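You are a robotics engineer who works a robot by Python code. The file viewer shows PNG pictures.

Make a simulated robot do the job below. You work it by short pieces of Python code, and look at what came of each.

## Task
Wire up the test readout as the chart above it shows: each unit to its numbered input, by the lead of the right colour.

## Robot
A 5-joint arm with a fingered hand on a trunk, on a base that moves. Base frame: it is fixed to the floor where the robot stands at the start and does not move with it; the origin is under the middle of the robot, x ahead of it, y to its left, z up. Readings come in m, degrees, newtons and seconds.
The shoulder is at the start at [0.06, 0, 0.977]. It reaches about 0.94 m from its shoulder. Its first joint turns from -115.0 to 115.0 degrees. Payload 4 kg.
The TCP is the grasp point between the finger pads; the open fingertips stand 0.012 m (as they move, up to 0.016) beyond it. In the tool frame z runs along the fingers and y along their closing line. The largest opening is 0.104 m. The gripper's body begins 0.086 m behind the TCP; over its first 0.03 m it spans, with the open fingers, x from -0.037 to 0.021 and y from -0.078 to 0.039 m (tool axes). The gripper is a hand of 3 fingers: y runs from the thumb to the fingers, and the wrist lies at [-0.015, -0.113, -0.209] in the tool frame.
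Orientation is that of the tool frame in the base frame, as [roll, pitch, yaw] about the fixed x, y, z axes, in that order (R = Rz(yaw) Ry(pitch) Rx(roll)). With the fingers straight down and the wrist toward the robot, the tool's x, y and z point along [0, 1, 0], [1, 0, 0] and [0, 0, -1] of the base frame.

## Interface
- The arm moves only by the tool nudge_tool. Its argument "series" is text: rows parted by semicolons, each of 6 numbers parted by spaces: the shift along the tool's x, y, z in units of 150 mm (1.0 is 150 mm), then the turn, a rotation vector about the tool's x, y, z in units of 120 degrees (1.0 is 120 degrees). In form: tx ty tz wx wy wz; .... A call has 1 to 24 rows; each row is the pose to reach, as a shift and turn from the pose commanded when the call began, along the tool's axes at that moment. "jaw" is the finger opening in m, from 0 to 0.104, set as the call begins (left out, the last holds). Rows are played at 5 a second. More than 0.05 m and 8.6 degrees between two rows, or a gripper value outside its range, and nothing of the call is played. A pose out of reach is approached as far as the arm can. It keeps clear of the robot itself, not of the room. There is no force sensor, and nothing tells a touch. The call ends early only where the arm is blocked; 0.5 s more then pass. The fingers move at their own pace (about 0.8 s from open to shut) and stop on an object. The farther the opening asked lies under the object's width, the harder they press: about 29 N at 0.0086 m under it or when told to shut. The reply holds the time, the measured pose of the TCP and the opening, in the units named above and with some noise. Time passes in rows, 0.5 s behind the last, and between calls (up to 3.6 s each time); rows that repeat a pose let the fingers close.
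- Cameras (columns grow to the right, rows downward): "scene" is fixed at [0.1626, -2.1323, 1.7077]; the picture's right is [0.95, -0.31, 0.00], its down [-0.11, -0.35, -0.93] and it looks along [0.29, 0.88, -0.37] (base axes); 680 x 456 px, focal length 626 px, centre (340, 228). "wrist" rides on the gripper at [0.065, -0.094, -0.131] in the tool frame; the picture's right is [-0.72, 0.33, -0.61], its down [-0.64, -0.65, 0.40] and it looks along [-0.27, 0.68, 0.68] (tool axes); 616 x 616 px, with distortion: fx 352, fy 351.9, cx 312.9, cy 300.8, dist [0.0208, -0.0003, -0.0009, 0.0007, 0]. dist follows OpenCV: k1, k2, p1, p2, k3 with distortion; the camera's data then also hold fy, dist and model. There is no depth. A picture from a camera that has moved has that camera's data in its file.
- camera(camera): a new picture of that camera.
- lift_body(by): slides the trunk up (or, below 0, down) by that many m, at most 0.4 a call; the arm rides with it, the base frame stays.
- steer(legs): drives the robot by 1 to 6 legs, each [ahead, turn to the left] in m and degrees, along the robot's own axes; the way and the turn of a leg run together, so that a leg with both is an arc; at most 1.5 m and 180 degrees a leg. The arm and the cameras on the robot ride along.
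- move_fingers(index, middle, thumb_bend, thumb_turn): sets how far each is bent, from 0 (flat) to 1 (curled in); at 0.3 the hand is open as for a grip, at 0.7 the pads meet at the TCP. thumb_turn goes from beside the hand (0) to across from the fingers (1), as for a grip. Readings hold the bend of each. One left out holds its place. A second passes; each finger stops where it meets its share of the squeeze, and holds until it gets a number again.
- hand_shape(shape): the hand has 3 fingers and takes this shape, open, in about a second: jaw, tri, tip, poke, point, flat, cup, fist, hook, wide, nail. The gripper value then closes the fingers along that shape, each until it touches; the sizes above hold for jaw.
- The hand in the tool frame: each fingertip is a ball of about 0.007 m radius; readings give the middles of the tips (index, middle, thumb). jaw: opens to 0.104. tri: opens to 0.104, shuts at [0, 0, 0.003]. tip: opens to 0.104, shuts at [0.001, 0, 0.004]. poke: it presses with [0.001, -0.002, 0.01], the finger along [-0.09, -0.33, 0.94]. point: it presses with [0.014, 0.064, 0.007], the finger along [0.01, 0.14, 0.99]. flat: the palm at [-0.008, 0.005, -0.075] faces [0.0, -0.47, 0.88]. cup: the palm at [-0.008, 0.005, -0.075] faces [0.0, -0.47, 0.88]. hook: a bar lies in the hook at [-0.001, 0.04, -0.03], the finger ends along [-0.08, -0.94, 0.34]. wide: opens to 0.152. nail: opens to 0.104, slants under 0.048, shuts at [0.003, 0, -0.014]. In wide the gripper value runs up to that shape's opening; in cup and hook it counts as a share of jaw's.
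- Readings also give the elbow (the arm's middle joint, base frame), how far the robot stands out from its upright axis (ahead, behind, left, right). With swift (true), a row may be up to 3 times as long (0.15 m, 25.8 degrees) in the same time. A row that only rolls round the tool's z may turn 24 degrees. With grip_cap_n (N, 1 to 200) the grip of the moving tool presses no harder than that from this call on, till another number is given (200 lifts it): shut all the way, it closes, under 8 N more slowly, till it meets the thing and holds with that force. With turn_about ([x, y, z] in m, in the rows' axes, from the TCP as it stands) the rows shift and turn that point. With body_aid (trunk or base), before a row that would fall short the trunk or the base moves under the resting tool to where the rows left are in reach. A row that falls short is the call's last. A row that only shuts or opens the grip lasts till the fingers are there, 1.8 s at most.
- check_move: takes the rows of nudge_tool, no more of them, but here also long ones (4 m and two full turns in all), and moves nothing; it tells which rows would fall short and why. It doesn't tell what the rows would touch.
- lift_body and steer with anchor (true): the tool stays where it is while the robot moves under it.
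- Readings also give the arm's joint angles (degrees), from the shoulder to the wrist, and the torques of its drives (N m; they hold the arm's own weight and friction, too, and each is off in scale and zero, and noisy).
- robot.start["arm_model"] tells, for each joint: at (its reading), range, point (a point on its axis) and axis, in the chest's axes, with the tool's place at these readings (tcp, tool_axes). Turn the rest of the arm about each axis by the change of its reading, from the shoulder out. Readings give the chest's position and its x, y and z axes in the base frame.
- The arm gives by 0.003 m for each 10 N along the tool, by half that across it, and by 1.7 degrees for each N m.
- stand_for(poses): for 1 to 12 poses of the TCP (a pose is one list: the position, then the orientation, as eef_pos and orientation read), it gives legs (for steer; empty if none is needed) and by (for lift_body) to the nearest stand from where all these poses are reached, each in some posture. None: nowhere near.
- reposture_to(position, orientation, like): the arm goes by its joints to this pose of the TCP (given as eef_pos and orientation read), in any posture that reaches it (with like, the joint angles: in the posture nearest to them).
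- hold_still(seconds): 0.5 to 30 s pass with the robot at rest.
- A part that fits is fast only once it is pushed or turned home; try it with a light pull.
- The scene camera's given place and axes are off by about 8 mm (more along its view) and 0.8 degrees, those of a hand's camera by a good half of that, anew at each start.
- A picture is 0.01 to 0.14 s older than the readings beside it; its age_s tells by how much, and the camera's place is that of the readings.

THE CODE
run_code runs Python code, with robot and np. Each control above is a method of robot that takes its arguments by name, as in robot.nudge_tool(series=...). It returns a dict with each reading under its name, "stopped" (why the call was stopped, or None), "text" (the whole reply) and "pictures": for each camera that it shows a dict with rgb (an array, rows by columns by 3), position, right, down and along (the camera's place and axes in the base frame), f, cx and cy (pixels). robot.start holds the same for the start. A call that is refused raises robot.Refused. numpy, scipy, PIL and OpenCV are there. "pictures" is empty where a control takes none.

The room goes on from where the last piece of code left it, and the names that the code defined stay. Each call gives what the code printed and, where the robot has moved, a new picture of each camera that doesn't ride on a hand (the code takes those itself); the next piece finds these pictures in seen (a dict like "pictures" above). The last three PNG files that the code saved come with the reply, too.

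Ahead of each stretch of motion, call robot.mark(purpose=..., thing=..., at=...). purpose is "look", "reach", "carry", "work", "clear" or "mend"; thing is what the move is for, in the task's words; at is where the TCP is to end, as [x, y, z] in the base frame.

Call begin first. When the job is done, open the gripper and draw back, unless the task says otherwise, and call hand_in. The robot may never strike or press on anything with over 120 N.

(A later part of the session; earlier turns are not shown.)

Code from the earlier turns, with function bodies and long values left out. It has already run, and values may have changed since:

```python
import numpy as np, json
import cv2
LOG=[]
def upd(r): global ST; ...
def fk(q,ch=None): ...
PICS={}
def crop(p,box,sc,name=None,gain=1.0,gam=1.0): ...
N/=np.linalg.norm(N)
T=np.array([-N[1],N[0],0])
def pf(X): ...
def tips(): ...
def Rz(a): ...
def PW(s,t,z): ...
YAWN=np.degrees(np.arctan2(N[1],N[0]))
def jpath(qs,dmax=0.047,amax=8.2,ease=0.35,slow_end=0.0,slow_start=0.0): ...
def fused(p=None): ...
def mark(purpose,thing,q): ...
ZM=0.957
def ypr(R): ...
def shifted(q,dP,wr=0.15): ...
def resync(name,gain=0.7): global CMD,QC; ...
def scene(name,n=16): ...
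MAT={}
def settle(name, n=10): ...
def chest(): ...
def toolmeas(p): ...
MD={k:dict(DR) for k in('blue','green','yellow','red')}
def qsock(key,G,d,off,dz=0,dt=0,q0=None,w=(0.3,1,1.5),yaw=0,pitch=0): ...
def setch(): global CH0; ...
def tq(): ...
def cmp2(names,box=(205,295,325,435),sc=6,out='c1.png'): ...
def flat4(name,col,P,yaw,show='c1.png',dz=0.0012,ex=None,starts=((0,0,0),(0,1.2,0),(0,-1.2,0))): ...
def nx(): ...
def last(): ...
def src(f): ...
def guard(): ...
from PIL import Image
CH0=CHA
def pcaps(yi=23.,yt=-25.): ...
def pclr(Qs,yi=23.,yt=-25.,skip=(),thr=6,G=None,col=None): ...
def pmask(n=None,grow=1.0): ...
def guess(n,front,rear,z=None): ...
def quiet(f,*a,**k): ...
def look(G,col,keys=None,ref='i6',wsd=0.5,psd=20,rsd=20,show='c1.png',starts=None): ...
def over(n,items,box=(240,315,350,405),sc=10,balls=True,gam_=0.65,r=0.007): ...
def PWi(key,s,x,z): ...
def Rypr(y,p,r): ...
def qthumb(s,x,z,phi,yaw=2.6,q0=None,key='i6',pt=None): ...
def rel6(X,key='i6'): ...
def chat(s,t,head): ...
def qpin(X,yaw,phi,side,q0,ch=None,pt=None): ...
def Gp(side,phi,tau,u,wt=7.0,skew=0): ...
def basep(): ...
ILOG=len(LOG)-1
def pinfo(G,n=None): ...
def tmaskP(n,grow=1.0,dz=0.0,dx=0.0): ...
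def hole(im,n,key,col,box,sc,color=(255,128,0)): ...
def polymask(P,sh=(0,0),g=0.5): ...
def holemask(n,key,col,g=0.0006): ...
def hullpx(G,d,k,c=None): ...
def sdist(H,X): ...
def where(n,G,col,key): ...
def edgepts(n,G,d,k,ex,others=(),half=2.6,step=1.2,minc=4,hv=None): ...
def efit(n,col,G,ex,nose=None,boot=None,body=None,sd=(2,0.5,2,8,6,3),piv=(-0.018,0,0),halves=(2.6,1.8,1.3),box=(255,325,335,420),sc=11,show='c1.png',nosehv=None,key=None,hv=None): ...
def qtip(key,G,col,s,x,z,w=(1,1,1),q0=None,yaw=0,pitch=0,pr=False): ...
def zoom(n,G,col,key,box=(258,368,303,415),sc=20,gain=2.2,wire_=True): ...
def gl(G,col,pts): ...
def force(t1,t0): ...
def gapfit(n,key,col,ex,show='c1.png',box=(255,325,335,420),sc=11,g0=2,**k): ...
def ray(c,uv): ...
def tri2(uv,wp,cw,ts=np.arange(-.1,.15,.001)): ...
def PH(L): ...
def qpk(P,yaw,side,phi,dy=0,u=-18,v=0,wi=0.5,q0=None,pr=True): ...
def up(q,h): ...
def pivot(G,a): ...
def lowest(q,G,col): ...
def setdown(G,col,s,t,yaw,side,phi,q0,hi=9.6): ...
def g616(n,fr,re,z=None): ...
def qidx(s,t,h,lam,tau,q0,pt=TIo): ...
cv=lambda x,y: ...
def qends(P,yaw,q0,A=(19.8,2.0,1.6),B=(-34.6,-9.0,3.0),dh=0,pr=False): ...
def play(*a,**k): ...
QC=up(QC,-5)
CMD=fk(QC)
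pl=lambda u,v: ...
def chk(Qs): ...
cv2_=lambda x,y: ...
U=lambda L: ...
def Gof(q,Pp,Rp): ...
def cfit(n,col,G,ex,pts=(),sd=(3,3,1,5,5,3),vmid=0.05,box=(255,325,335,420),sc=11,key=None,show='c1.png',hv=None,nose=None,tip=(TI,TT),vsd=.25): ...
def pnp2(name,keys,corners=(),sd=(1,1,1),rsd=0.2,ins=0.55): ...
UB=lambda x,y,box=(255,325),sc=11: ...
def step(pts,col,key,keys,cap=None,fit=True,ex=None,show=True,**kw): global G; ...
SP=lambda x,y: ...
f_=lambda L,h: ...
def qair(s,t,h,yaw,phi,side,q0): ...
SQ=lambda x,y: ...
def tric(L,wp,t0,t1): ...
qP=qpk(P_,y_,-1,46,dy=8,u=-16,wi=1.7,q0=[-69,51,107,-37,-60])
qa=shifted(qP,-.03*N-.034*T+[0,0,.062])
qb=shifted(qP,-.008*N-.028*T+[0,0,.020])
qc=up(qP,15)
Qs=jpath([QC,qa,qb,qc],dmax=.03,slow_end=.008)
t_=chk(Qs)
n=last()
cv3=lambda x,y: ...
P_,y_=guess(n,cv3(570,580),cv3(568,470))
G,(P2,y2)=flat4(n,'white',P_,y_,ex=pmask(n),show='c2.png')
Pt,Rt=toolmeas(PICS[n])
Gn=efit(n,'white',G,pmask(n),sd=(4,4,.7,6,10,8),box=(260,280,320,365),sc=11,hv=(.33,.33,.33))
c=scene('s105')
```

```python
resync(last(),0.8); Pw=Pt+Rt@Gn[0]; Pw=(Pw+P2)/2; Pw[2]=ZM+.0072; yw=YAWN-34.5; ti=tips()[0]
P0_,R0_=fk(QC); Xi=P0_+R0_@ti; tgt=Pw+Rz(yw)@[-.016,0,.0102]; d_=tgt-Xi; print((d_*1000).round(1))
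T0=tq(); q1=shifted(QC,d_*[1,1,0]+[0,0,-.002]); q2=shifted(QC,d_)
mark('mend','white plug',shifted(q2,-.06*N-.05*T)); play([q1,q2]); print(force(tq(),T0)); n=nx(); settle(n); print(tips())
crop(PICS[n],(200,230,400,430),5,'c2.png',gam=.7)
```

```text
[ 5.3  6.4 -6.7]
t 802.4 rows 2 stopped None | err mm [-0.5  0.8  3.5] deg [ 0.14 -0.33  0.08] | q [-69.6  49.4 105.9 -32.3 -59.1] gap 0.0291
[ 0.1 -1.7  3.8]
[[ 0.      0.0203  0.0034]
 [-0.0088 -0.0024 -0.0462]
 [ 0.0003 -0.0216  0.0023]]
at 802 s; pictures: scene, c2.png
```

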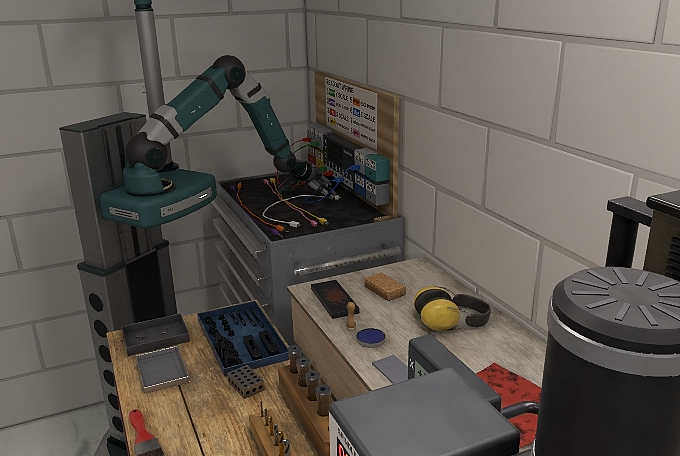

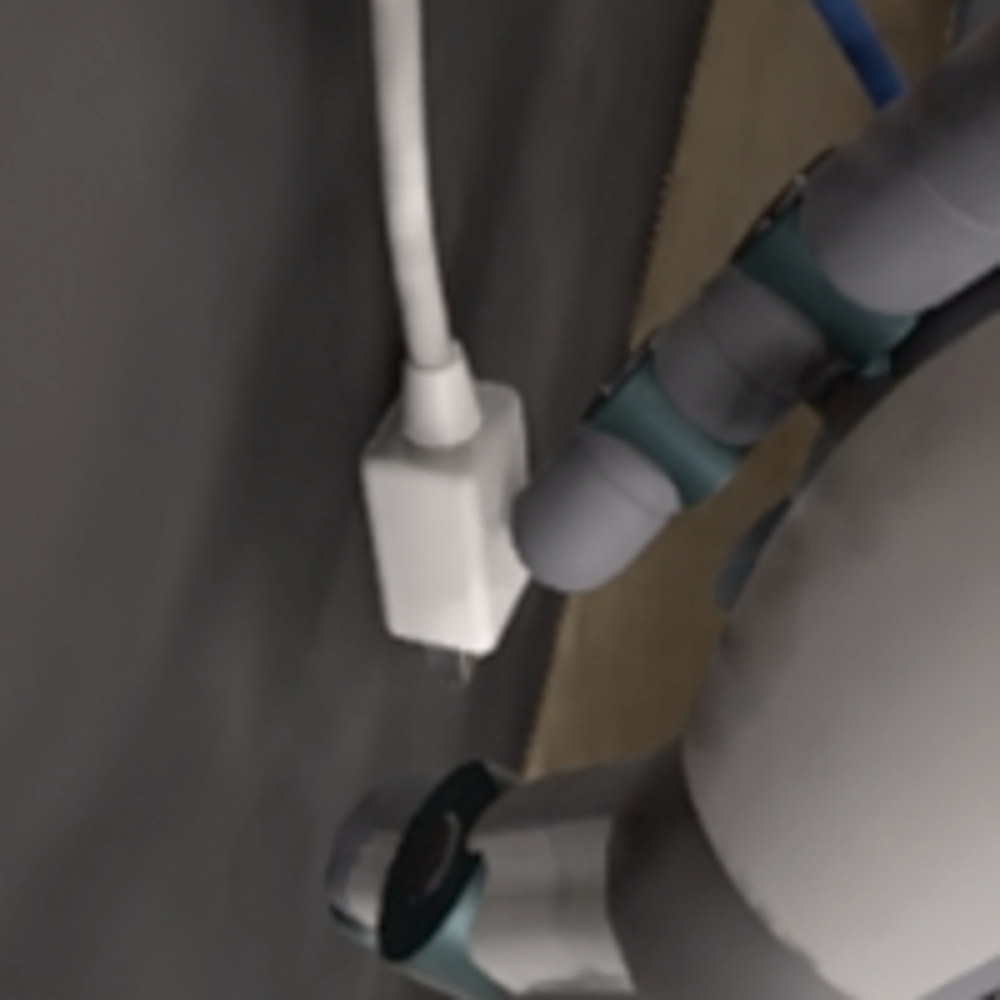

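```python
dv=(-.75*N-.66*T); q0_=QC.copy(); play([shifted(q0_,dv*a) for a in (.004,.010,.018)]); print(force(tq(),T0)); n=nx(); settle(n); print(tips())
cmp2(['w421',n],box=(220,240,370,430),sc=5)
```

```text
t 803.5 rows 3 stopped None | err mm [1.  0.7 2.2] deg [-0.24 -0.23  0.25] | q [-68.9  48.3 109.  -34.1 -59.9] gap 0.0268
[ 1.  -3.   2.1]
settled after 3
[[ 0.      0.0203  0.0034]
 [-0.0092 -0.0037 -0.0471]
 [ 0.0003 -0.0216  0.0023]]
at 804 s; pictures: scene, c1.png
```

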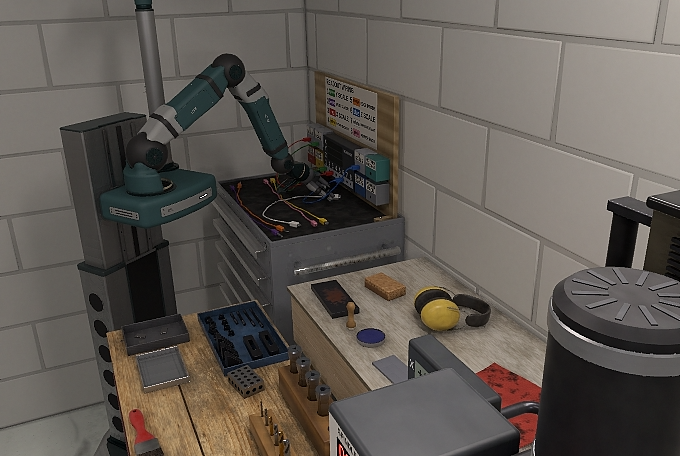

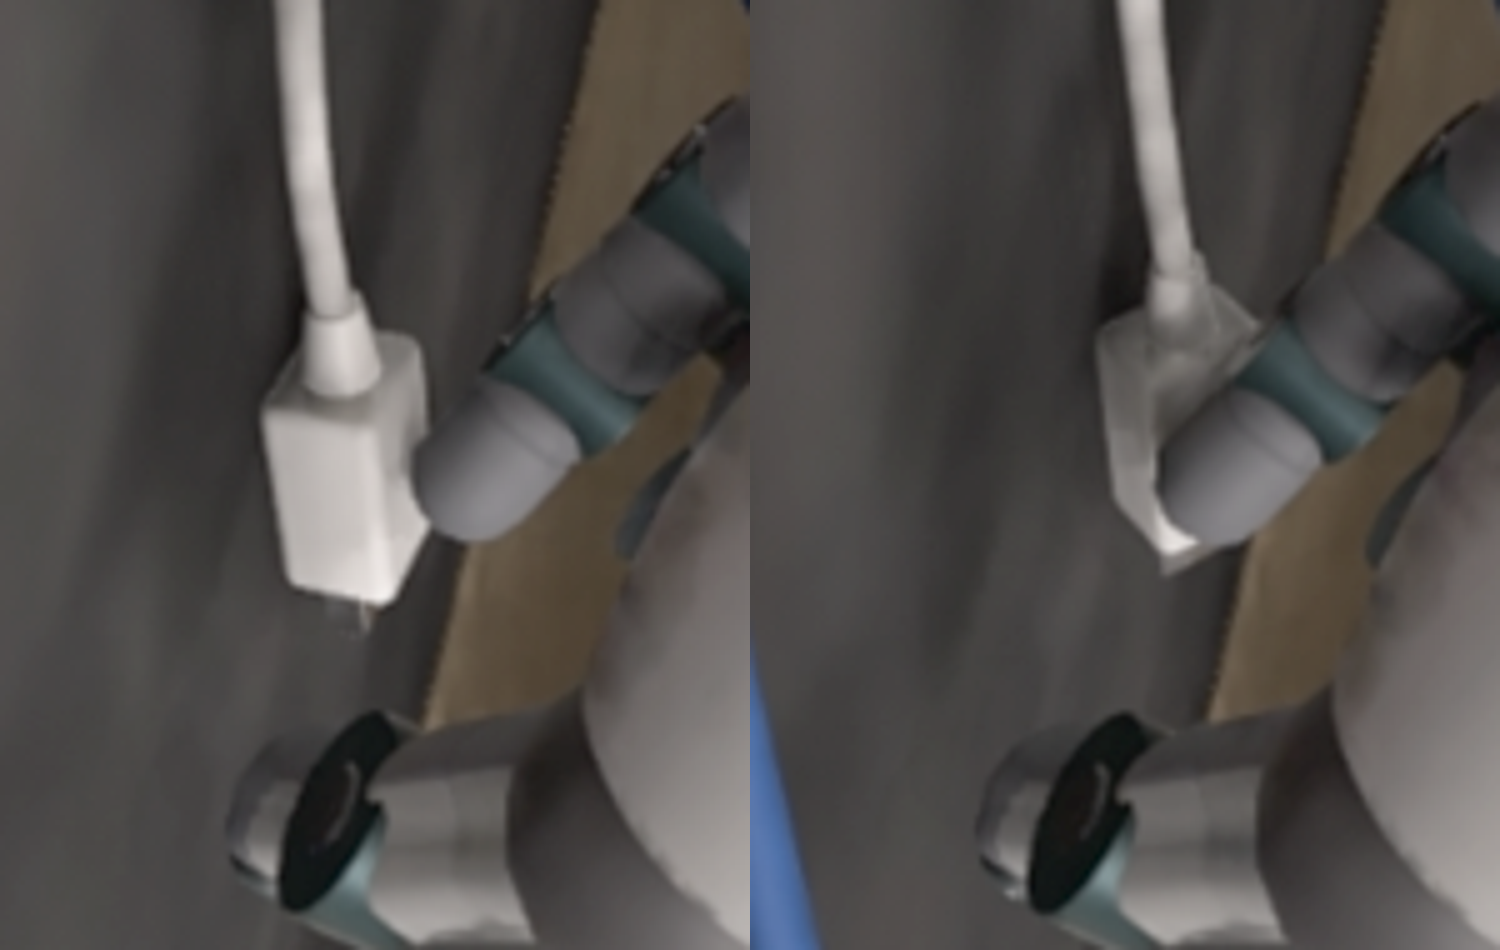

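```python
play([shifted(QC,-dv*.005+[0,0,.003]),shifted(QC,-dv*.009+[0,0,.009])]); n=nx(); settle(n)
G,(P2,y2)=flat4(n,'white',Pw,yw,ex=pmask(n),show='c2.png'); crop(PICS[n],(100,150,450,500),3,'c1.png',gam=.7)
def capsat(q,names=('idx2','idx3','mid2','mid3'),yi=21,yt=-22):
    P,R=fk(q); return {nm:[((pf(P+R@X)-[0,0,ZM])*1000).round().astype(int).tolist() for X in (A,B)] for nm,A,B,r in pcaps(yi,yt) if nm in names}
print('now',capsat(QC))
for phi,dy in [(50,4),(62,10),(62,14),(68,14)]:
    q=qpk(P2,y2,-1,phi,dy=dy,u=-17,wi=1.6,q0=QC); print('   ',capsat(q),[x for x in pclr([q],yi=21,yt=-22,thr=6,skip=('whiteL','~blue i6')) if x[2]!='mat' or x[1] not in ('idx1','th1')])
```

```text
t 804.5 rows 2 stopped None | err mm [ 0.3 -0.3  0.7] deg [-0.39 -0.02  0.26] | q [-69.1  47.6 107.8 -32.  -59.8] gap 0.0269
settled after 4
flat [-0.0149 -0.1904] yaw -32.4 moved [2.6 3.8] 2.1 rms 14.0
theta 32.9 nose down 34.4 left side down 37.9 front XHD [ 0.3  6.  45.8] index [-20.  -11.2  20.4] thumb [-21.2 -54.4  21. ]
now {'idx2': [[-51, -181, 36], [-68, -168, 51]], 'idx3': [[-68, -168, 51], [-89, -151, 71]], 'mid2': [[-68, -203, 57], [-54, -182, 63]], 'mid3': [[-54, -182, 63], [-73, -160, 94]]}
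q [-70.9  53.4 102.5 -36.  -62. ] tau -1.5 index [-17.4  13.4   1.6] thumb [-16.6 -13.4   2. ]
    {'idx2': [[-31, -155, 18], [-50, -143, 32]], 'idx3': [[-50, -143, 32], [-73, -127, 50]], 'mid2': [[-48, -178, 39], [-36, -156, 45]], 'mid3': [[-36, -156, 45], [-59, -135, 74]]} []
q [-71.5  55.9 104.5 -46.7 -74.3] tau 2.5 index [-18.6  13.3   1.6] thumb [-15.4 -13.3   3.6]
    {'idx2': [[-35, -155, 14], [-57, -143, 23]], 'idx3': [[-57, -143, 23], [-84, -127, 34]], 'mid2': [[-53, -176, 36], [-44, -152, 39]], 'mid3': [[-44, -152, 39], [-73, -130, 61]]} [(5.8, 'idx2', 'mat', 0)]
q [-71.7  54.  103.5 -38.1 -82.6] tau 11.9 index [-19.5  12.8   1.6] thumb [-14.5 -12.8   8. ]
    {'idx2': [[-37, -155, 13], [-59, -143, 21]], 'idx3': [[-59, -143, 21], [-87, -128, 32]], 'mid2': [[-52, -174, 38], [-45, -149, 38]], 'mid3': [[-45, -149, 38], [-74, -125, 58]]} [(4.3, 'idx2', 'mat', 0)]
q [-71.8  56.3 104.7 -47.3 -85.1] tau 10.3 index [-19.5  12.9   1.6] thumb [-14.5 -12.9   7.1]
    {'idx2': [[-38, -155, 11], [-61, -144, 17]], 'idx3': [[-61, -144, 17], [-90, -129, 25]], 'mid2': [[-55, -174, 35], [-48, -149, 35]], 'mid3': [[-48, -149, 35], [-80, -126, 52]]} [(2.8, 'idx2', 'mat', 0)]
at 804 s; pictures: scene, c2.png, c1.png
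```

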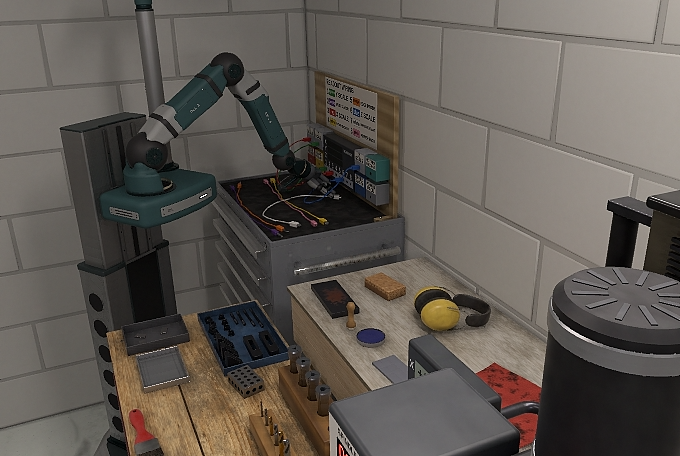

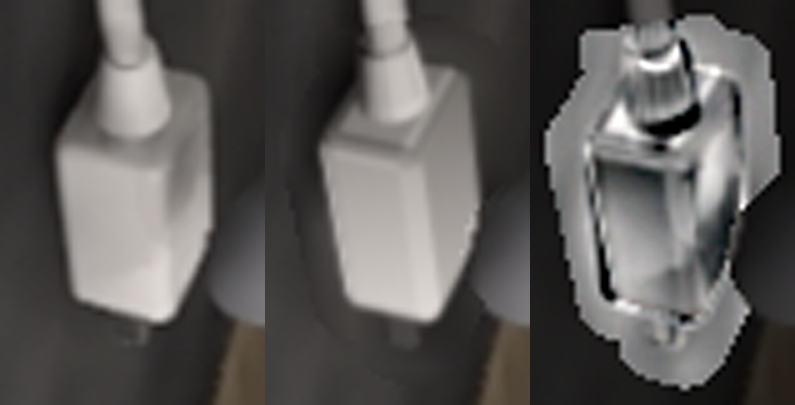

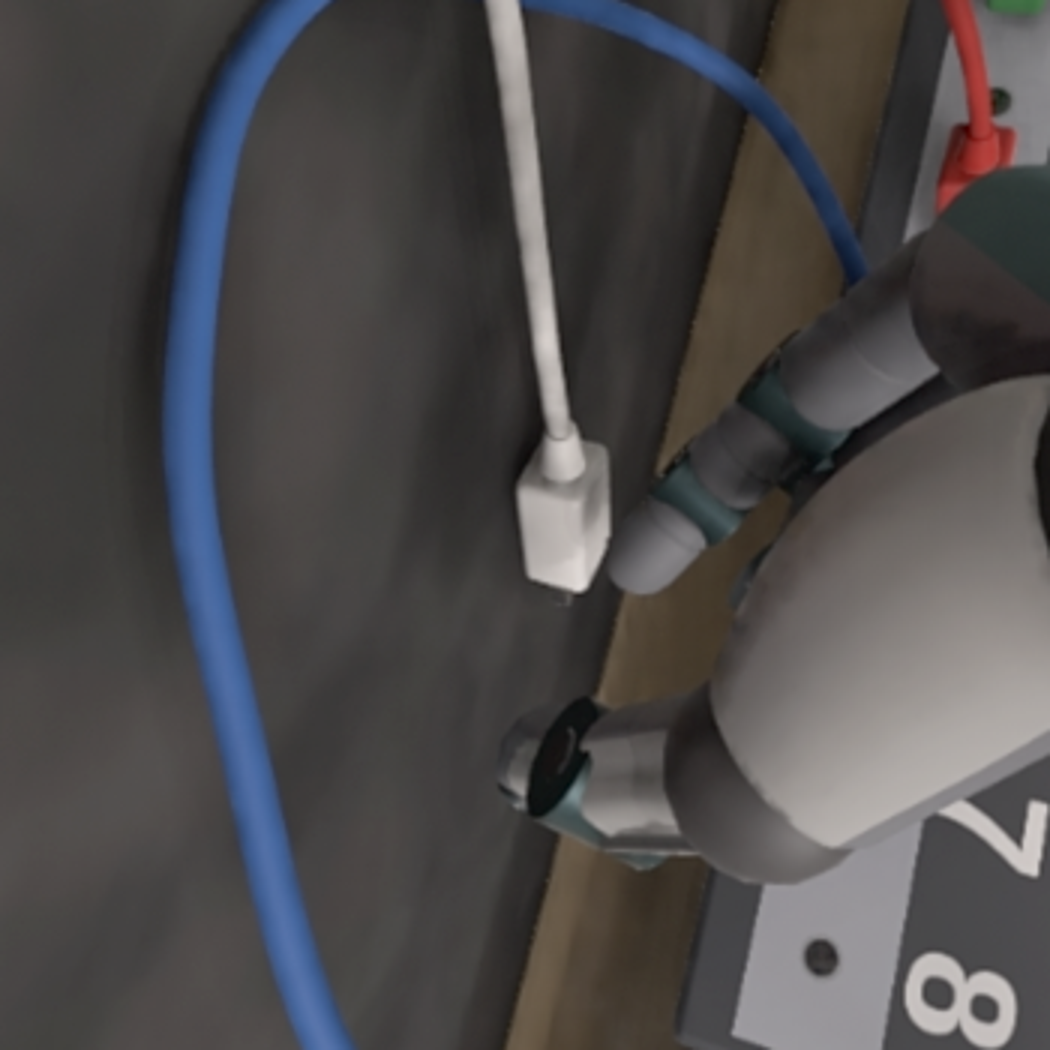

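```python
MAT['whiteL']=(P2,y2); resync(last(),0.5)
PR=PW(-.246,-.383,ZM+.0072); qR=qpk(PR,YAWN-43,-1,50,dy=3,u=-18,wi=1.5,q0=[-50,40,130,-50,-75]); print(pclr([qR],yi=21,yt=-22,thr=6,skip=('whiteR',)))
qR2=qpk(PR,YAWN-43,-1,62,dy=6,u=-18,wi=1.5,q0=qR); print(pclr([qR2],yi=21,yt=-22,thr=6,skip=('whiteR',)))
qa=shifted(QC,-.022*N-.028*T+[0,0,.012]); qb=shifted(QC,-.075*N-.04*T+[0,0,.05]); qc=qair(-.20,-.30,95,-38,46,-1,qb); qd=up(qR,40)
Qs=jpath([QC,qa,qb,qc,qd],slow_start=.012,slow_end=.015); t_=chk(Qs); print(len(Qs),pclr(Qs[2:],yi=21,yt=-22,thr=8),t_)
if t_.startswith('every'):
    mark('reach','white plug',qR); play(Qs); n=nx(); settle(n); print(n)
    crop(PICS[n],(0,0,616,616),2,'c3.png',gam=.7); c=scene('s106'); crop(c,(205,110,405,250),6,'c2.png',gam=.7)
```

```text
!! qpin [ 0.2 -0.  -0.1 -1.  -3.7]
!! qpin [ 0.2 -0.  -0.1 -1.1 -4. ]
!! qpin [ 0.2 -0.  -0.1 -1.1 -4. ]
q [-55.1  35.6 146.5 -51.1 -69.4] tau 10.5 index [-18.2  13.1   1.5] thumb [-17.8 -13.1   7.6]
[(-0.0, 'idx1', 'mat', 0)]
!! qpin [  0.7  -0.1  -0.3  -3.8 -13. ]
!! qpin [  0.7  -0.1  -0.3  -3.9 -13.5]
!! qpin [  0.7  -0.1  -0.3  -3.9 -13.5]
q [-55.5  35.4 146.5 -50.  -75.6] tau 14.7 index [-19.   12.8   1.5] thumb [-16.9 -12.7   9.4]
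[(-0.6, 'idx1', 'mat', 0)]
9 [] every row is in reach
fingertips at the last pose, as now bent (base frame): [[0.591, -0.292, 1.008], [0.56, -0.289, 1.056], [0.568, -0.327, 1.018]]
t 806.8 rows 9 stopped None | err mm [-1.2 -0.3  1. ] deg [-0.01  0.04  0.12] | q [-55.2  23.9 146.7 -34.9 -69. ] gap 0.0269
settled after 2
w424
at 807 s; pictures: scene, c3.png, c2.png
```

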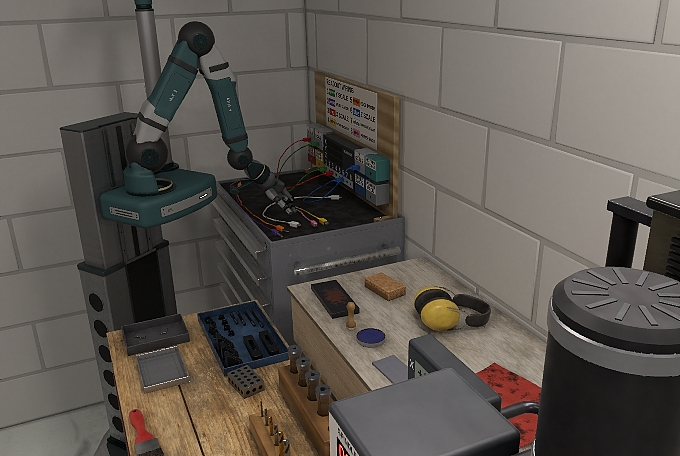

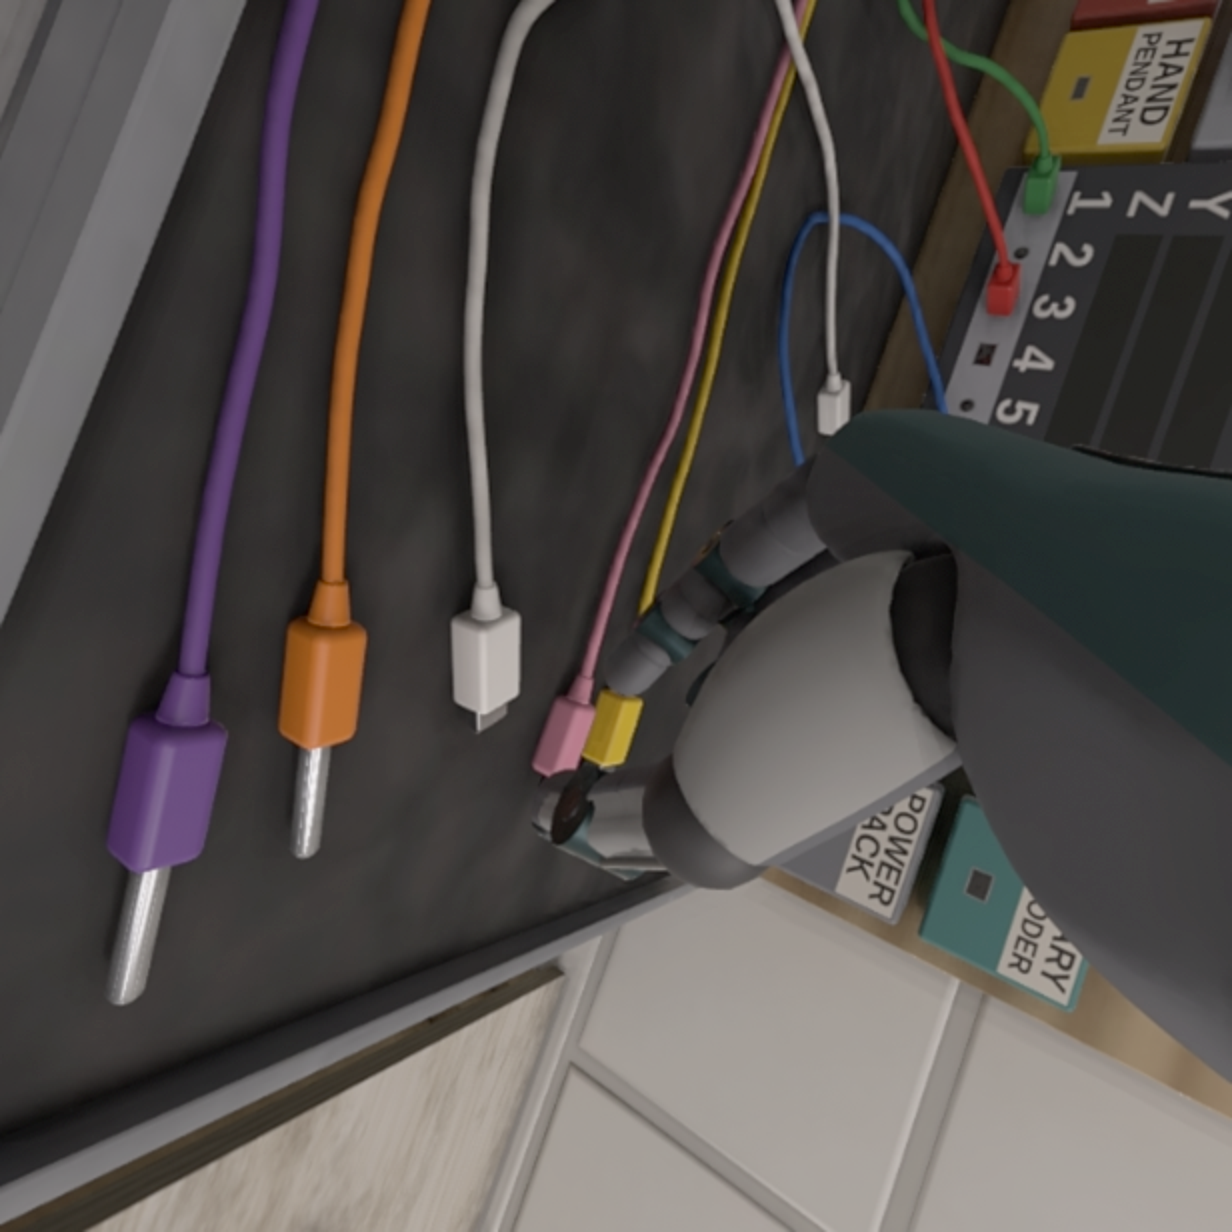

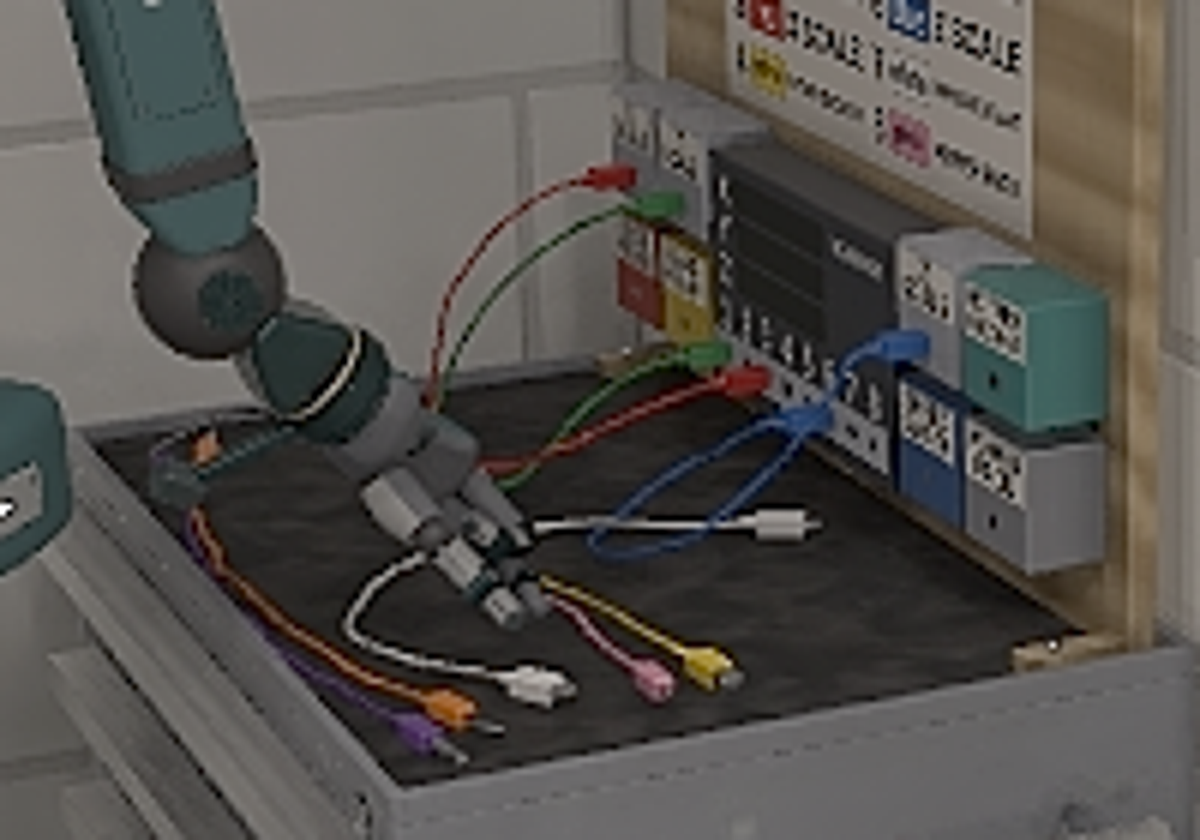

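```python
n=last()
for k,col,fr,re in [('whiteR','white',(487,700),(485,618)),('orangeR','orange',(317,735),(327,625)),('purpleR','purple',(158,850),(182,725)),('pinkR','pink',(555,765),(575,700))]:
    P_,y_=guess(n,fr,re); G,MAT[k]=flat4(n,col,P_,y_,ex=pmask(n),show='c1.png' if k=='whiteR' else None)
    if k=='whiteR':
        Pt,Rt=toolmeas(PICS[n]); Gn=efit(n,'white',G,pmask(n),sd=(4,4,.7,3,3,8),box=(215,285,275,370),sc=11,hv=(.33,.33,.33),show='c2.png'); print(ypr(Rz(YAWN).T@Rt@Gn[1]), pf(Pt+Rt@Gn[0])-[0,0,ZM])
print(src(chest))
```

```text
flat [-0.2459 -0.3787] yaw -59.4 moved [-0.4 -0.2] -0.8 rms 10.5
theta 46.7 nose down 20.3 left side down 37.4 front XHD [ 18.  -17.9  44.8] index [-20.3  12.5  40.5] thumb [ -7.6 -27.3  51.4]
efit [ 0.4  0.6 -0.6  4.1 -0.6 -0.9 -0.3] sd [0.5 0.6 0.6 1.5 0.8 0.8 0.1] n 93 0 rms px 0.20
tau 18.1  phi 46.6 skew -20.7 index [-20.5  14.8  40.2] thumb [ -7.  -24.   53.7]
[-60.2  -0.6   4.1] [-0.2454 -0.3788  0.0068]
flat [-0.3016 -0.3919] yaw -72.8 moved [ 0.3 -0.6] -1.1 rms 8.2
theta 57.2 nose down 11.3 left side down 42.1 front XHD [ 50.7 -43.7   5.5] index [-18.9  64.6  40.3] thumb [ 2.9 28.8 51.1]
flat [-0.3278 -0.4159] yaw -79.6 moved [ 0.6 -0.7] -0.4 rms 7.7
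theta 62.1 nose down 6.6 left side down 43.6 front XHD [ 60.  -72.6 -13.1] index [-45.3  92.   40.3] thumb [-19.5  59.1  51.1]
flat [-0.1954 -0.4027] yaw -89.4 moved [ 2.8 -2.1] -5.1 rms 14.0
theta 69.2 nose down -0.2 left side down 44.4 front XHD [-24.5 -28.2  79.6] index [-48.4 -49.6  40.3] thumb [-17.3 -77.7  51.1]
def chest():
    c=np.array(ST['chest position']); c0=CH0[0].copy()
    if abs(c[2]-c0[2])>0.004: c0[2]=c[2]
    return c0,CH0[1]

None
at 807 s; pictures: c1.png, c2.png
```

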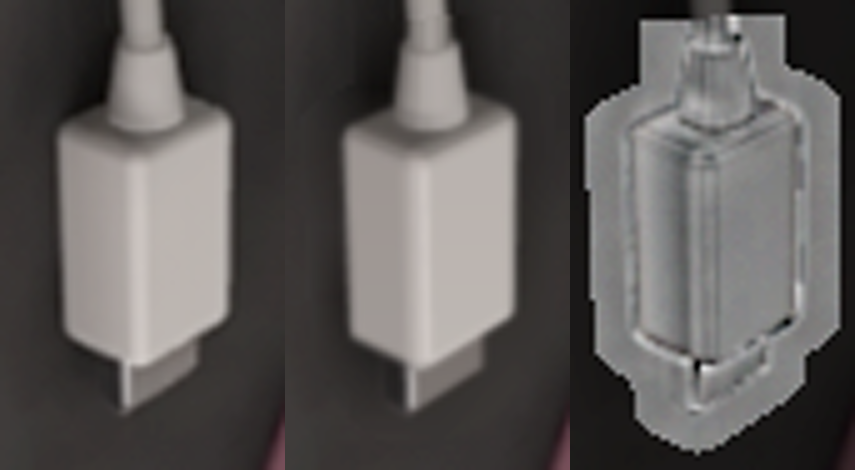

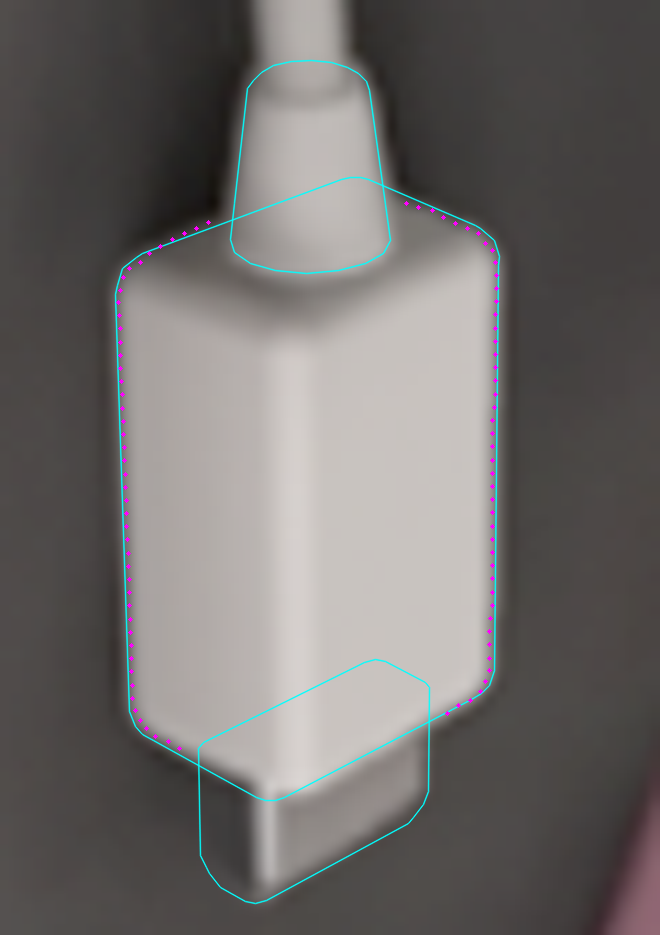

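```python
P_,y_=MAT['whiteR']; y_=YAWN-59.8; MAT['whiteR']=(P_,y_); CHR=(CH0[0].copy(),CH0[1].copy()); b=basep(); hd=np.array([np.cos(np.radians(b[2])),np.sin(np.radians(b[2]))])
for d_ in (.30,.34,.38):
    CH0=chat(b[0]-d_*hd[0],b[1]-d_*hd[1],b[2]); Gs_=[]
    for phi,dy in ((62,0),(62,2)):
        q=qpk(P_,y_,-1,phi,dy=dy,u=-19,wi=1.3,q0=[-30,50,100,-40,-80]); Gs_.append(Gof(q,P_,Rz(y_)))
    print(pclr([q],yi=21,yt=-22,thr=5,skip=('whiteR',)))
    CH0=CHR; print(d_,(b[:2]-d_*hd).round(3),[qsock('HND',g,MD['white'],0,q0=[-87,55,84,-18,-89],w=(1,1,1))[1] for g in Gs_])
CH0=CHR
```

```text
q [-33.7  54.2 108.4 -47.9 -75.8] tau 4.2 index [-18.3  13.3   1.3] thumb [-19.7 -13.3   4.1]
q [-33.8  53.1 108.  -43.4 -80. ] tau 9.0 index [-18.8  13.2   1.3] thumb [-19.2 -13.2   6.3]
[(0.0, 'idx1', 'mat', 0), (4.5, 'idx2', 'mat', 0)]
0.3 [-0.882 -0.055] [array([-1.9, -1.2, -4.7]), array([-2. , -1.3, -4.5])]
q [-32.   55.8 100.5 -38.8 -79.7] tau 8.7 index [-18.3  13.2   1.3] thumb [-19.7 -13.2   6.2]
q [-32.1  55.1  99.9 -35.  -83.6] tau 13.0 index [-18.8  13.    1.3] thumb [-19.2 -13.    8.1]
[(-0.5, 'idx1', 'mat', 0), (3.8, 'idx2', 'mat', 0)]
0.34 [-0.905 -0.022] [array([-1.4, -0.9, -3.1]), array([-1.5, -1. , -2.9])]
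q [-30.4  58.5  91.7 -30.5 -83.1] tau 12.4 index [-18.3  13.    1.3] thumb [-19.7 -13.    7.9]
q [-30.5  58.   91.1 -27.2 -86.8] tau 16.3 index [-18.8  12.8   1.3] thumb [-19.2 -12.8   9.6]
[(-1.0, 'idx1', 'mat', 0), (3.2, 'idx2', 'mat', 0)]
0.38 [-0.928  0.01 ] [array([-0.8, -0.6, -1.7]), array([-0.9, -0.6, -1.6])]
at 807 s; pictures: none, as the robot has not moved
```

```python
def drive(legs):
    global ILOG,CMD
    r=upd(robot.steer(legs=legs)); ILOG=len(LOG)-1; setch(); CMD=fk(QC); print(r['time_s'],'stopped',r['stopped'],'base',basep(),'err',((fused()[0]-CMD[0])*1000).round(1)); return r
resync(last(),0.5); mark('reach','white plug',qR)
drive([[-.34,0]]); n=nx(); settle(n); print(pf(fk(QC)[0])-[0,0,ZM])
qP=qpk(P_,y_,-1,62,dy=1,u=-19,wi=1.3,q0=[-30,50,100,-40,-80]); qH=up(qP,22)
Qs=jpath([QC,shifted(qH,-.05*N+.05*T+[0,0,.03]),qH],slow_end=.012); t_=chk(Qs); print(len(Qs),pclr(Qs,yi=21,yt=-22,thr=8),t_)
```

```text
809.0 stopped None base [ -0.906   -0.0246 -54.1103] err [-1.2  0.9  0.1]
settled after 6
[-0.4566 -0.0976  0.0554]
q [-32.2  55.5 100.9 -38.  -80.9] tau 10.1 index [-18.5  13.1   1.3] thumb [-19.5 -13.1   6.8]
9 [] every row is in reach
fingertips at the last pose, as now bent (base frame): [[0.598, -0.286, 0.99], [0.558, -0.265, 1.026], [0.564, -0.311, 0.998]]
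at 809 s; pictures: scene
```

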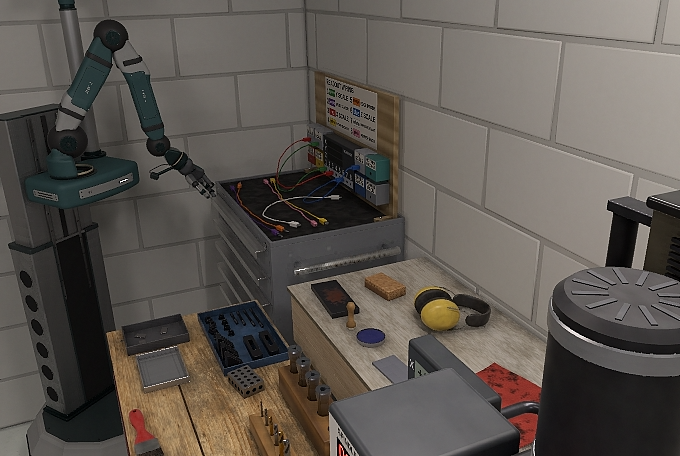

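```python
def hover(Qs,key,col,thing,qP,jaw=.028,box=(235,300,315,400),hv=None):
    global G
    mark('reach',thing,qP); play(Qs,jaw=jaw,cap=6.5); n=nx(); settle(n); print(n,tips().round(4).tolist())
    G,(P2,y2)=flat4(n,col,*MAT[key],ex=pmask(n),show='c2.png'); Pt,Rt=toolmeas(PICS[n])
    Gn=efit(n,col,G,pmask(n),sd=(4,4,.5,3,3,8),box=box,sc=9,hv=hv); print(ypr(Rz(YAWN).T@Rt@Gn[1]), (pf(Pt+Rt@Gn[0])-[0,0,ZM]).round(4)); MAT[key]=(P2,y2); return n
n=hover(Qs,'whiteR','white','white plug',qP,hv=(.33,.33,.33))
```

```text
t 811.4 rows 9 stopped None | err mm [-0.6  1.2 -0.1] deg [ 0.07 -0.1  -0.15] | q [-32.2  52.2 102.4 -36.4 -80.8] gap 0.0269
settled after 3
w426 [[-0.0004, 0.0216, 0.0042], [-0.0095, -0.0034, -0.0472], [0.0003, -0.0216, 0.0023]]
flat [-0.2464 -0.3778] yaw -57.6 moved [-1. -0.] 2.2 rms 12.4
theta 47.2 nose down 45.9 left side down 30.7 front XHD [ 14.1 -17.2  28.4] index [-18.1  22.9  22.8] thumb [-21.1 -19.6  30.5]
efit [ 1.  -0.1 -0.  -0.2  0.8  0.4  0.1] sd [1.1 0.6 0.4 0.7 0.4 0.9 0.1] n 90 0 rms px 0.43
tau 9.7  phi 62.5 skew 1.9 index [-19.3  22.9  22.9] thumb [-22.7 -19.5  30.4]
[-57.2   0.8  -0.2] [-0.2458 -0.3786  0.0069]
at 811 s; pictures: scene, c2.png, c1.png
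```

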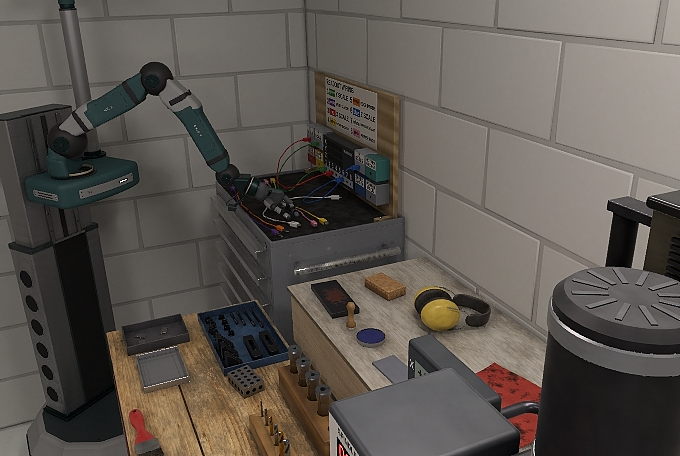

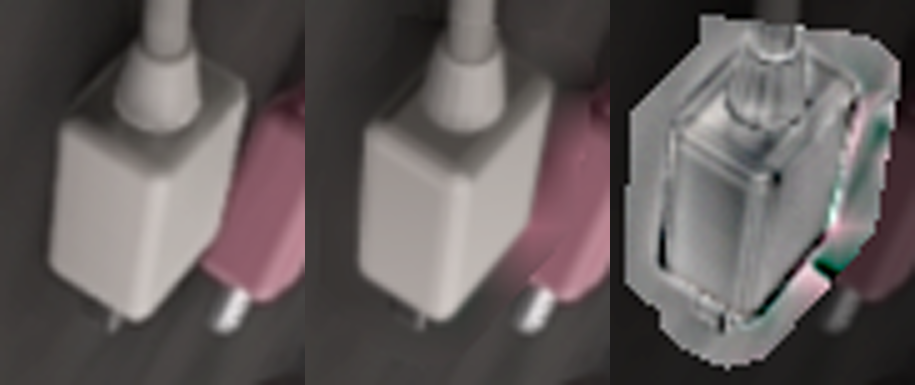

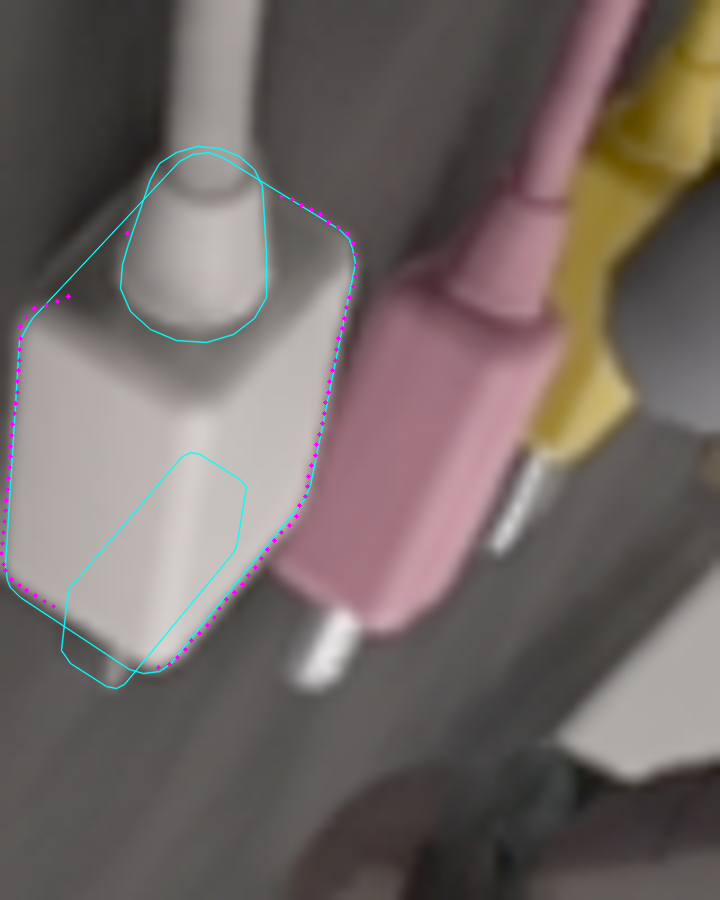

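```python
resync(last(),0.9); P_,y_=MAT['whiteR']; P_=P_+Rz(y_)@[.0005,0,0]; y_=YAWN-57.4; MAT['whiteR']=(P_,y_)
qP=qpk(P_,y_,-1,64,dy=-1.3,u=-20.5,v=1.0,wi=1.4,q0=QC); Qs=jpath([QC,up(qP,8),qP],dmax=.012,slow_end=.003); print(len(Qs),pclr(Qs,yi=21.6,yt=-21.6,thr=3))
play(Qs); n=nx(); settle(n); Pt,Rt=toolmeas(PICS[n]); G0=(Rt.T@(P_-Pt),Rt.T@Rz(y_)); HV_W=(.33,.33,.33)
G1=efit(n,'white',G0,pmask(n),sd=(2,2,1,2,2,2),box=(250,315,330,415),sc=9,hv=HV_W,show='c2.png')
```

```text
q [-32.4  56.1 101.7 -41.5 -81.6] tau 9.3 index [-19.5  14.1   1.4] thumb [-21.5 -12.1   6.5]
4 [(-0.0, 'idx1', 'mat', 3)]
t 812.5 rows 4 stopped None | err mm [-0.   0.3  1. ] deg [-0.03 -0.15  0.09] | q [-32.4  56.1 101.6 -41.6 -81.6] gap 0.0269
settled after 2
efit [-3.5 -0.7  0.1  0.4 -0.6 -1.6  0.3] sd [1.4 0.8 0.2 0.8 0.4 1.1 0.2] n 69 0 rms px 0.23
tau 9.6  phi 63.5 skew -0.4 index [-16.9  24.4   1.3] thumb [-18.6 -18.1   8.7]
at 813 s; pictures: scene, c2.png
```

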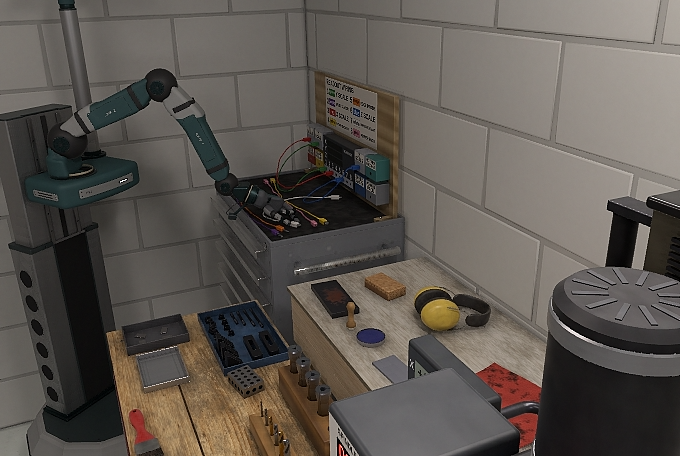

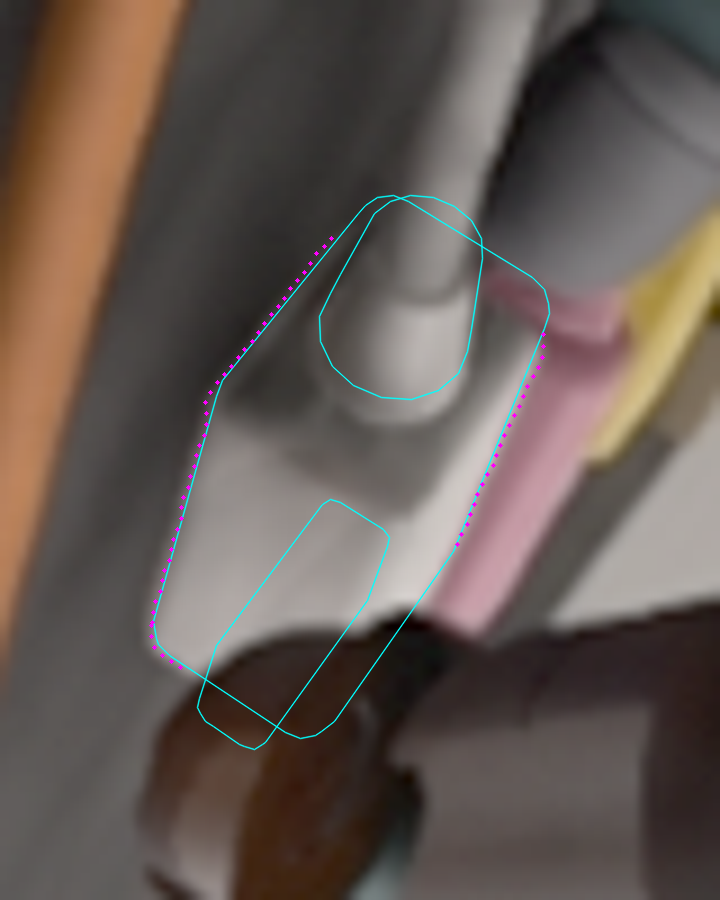

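```python
q=up(QC,-1.0); play([q]); play([q],jaw=0.0,cap=8,hold=2); n=nx(); settle(n); print(n,tips())
Pt,Rt=toolmeas(PICS[n]); G0=(Rt.T@(P_+Rz(y_)@[0,.001,0]-Pt),Rt.T@Rz(y_)); pinfo(G0,n)
im=np.array(crop(PICS[n],(255,325,335,420),11,gam=.6)); im2=im.copy()
for k in (0,1,2): cv2.polylines(im2,[np.round((hullpx(G0,MD['white'],k)-[255,325]+.5)*11).astype(np.int32)],True,(0,255,255),1,cv2.LINE_AA)
Image.fromarray(np.hstack([im,im2])).save('c1.png')
```

```text
t 813.1 rows 1 stopped None | err mm [ 0.7 -0.1  0.1] deg [-0.03 -0.15  0.04] | q [-32.3  56.3 101.5 -41.7 -81.6] gap 0.0269
t 815.0 rows 3 stopped None | err mm [0.7 0.5 0.3] deg [-0.03 -0.15  0.09] | q [-32.4  56.3 101.5 -41.7 -81.6] gap 0.0091
settled after 5
w428 [[ 0.0013  0.0109  0.0045]
 [-0.0089 -0.0037 -0.0554]
 [ 0.0001 -0.0146  0.0029]]
tau 9.2  phi 63.9 skew 1.3 index [-20.6  12.5  -0.1] thumb [-22.  -12.4   5.7]
at 815 s; pictures: scene, c1.png
```

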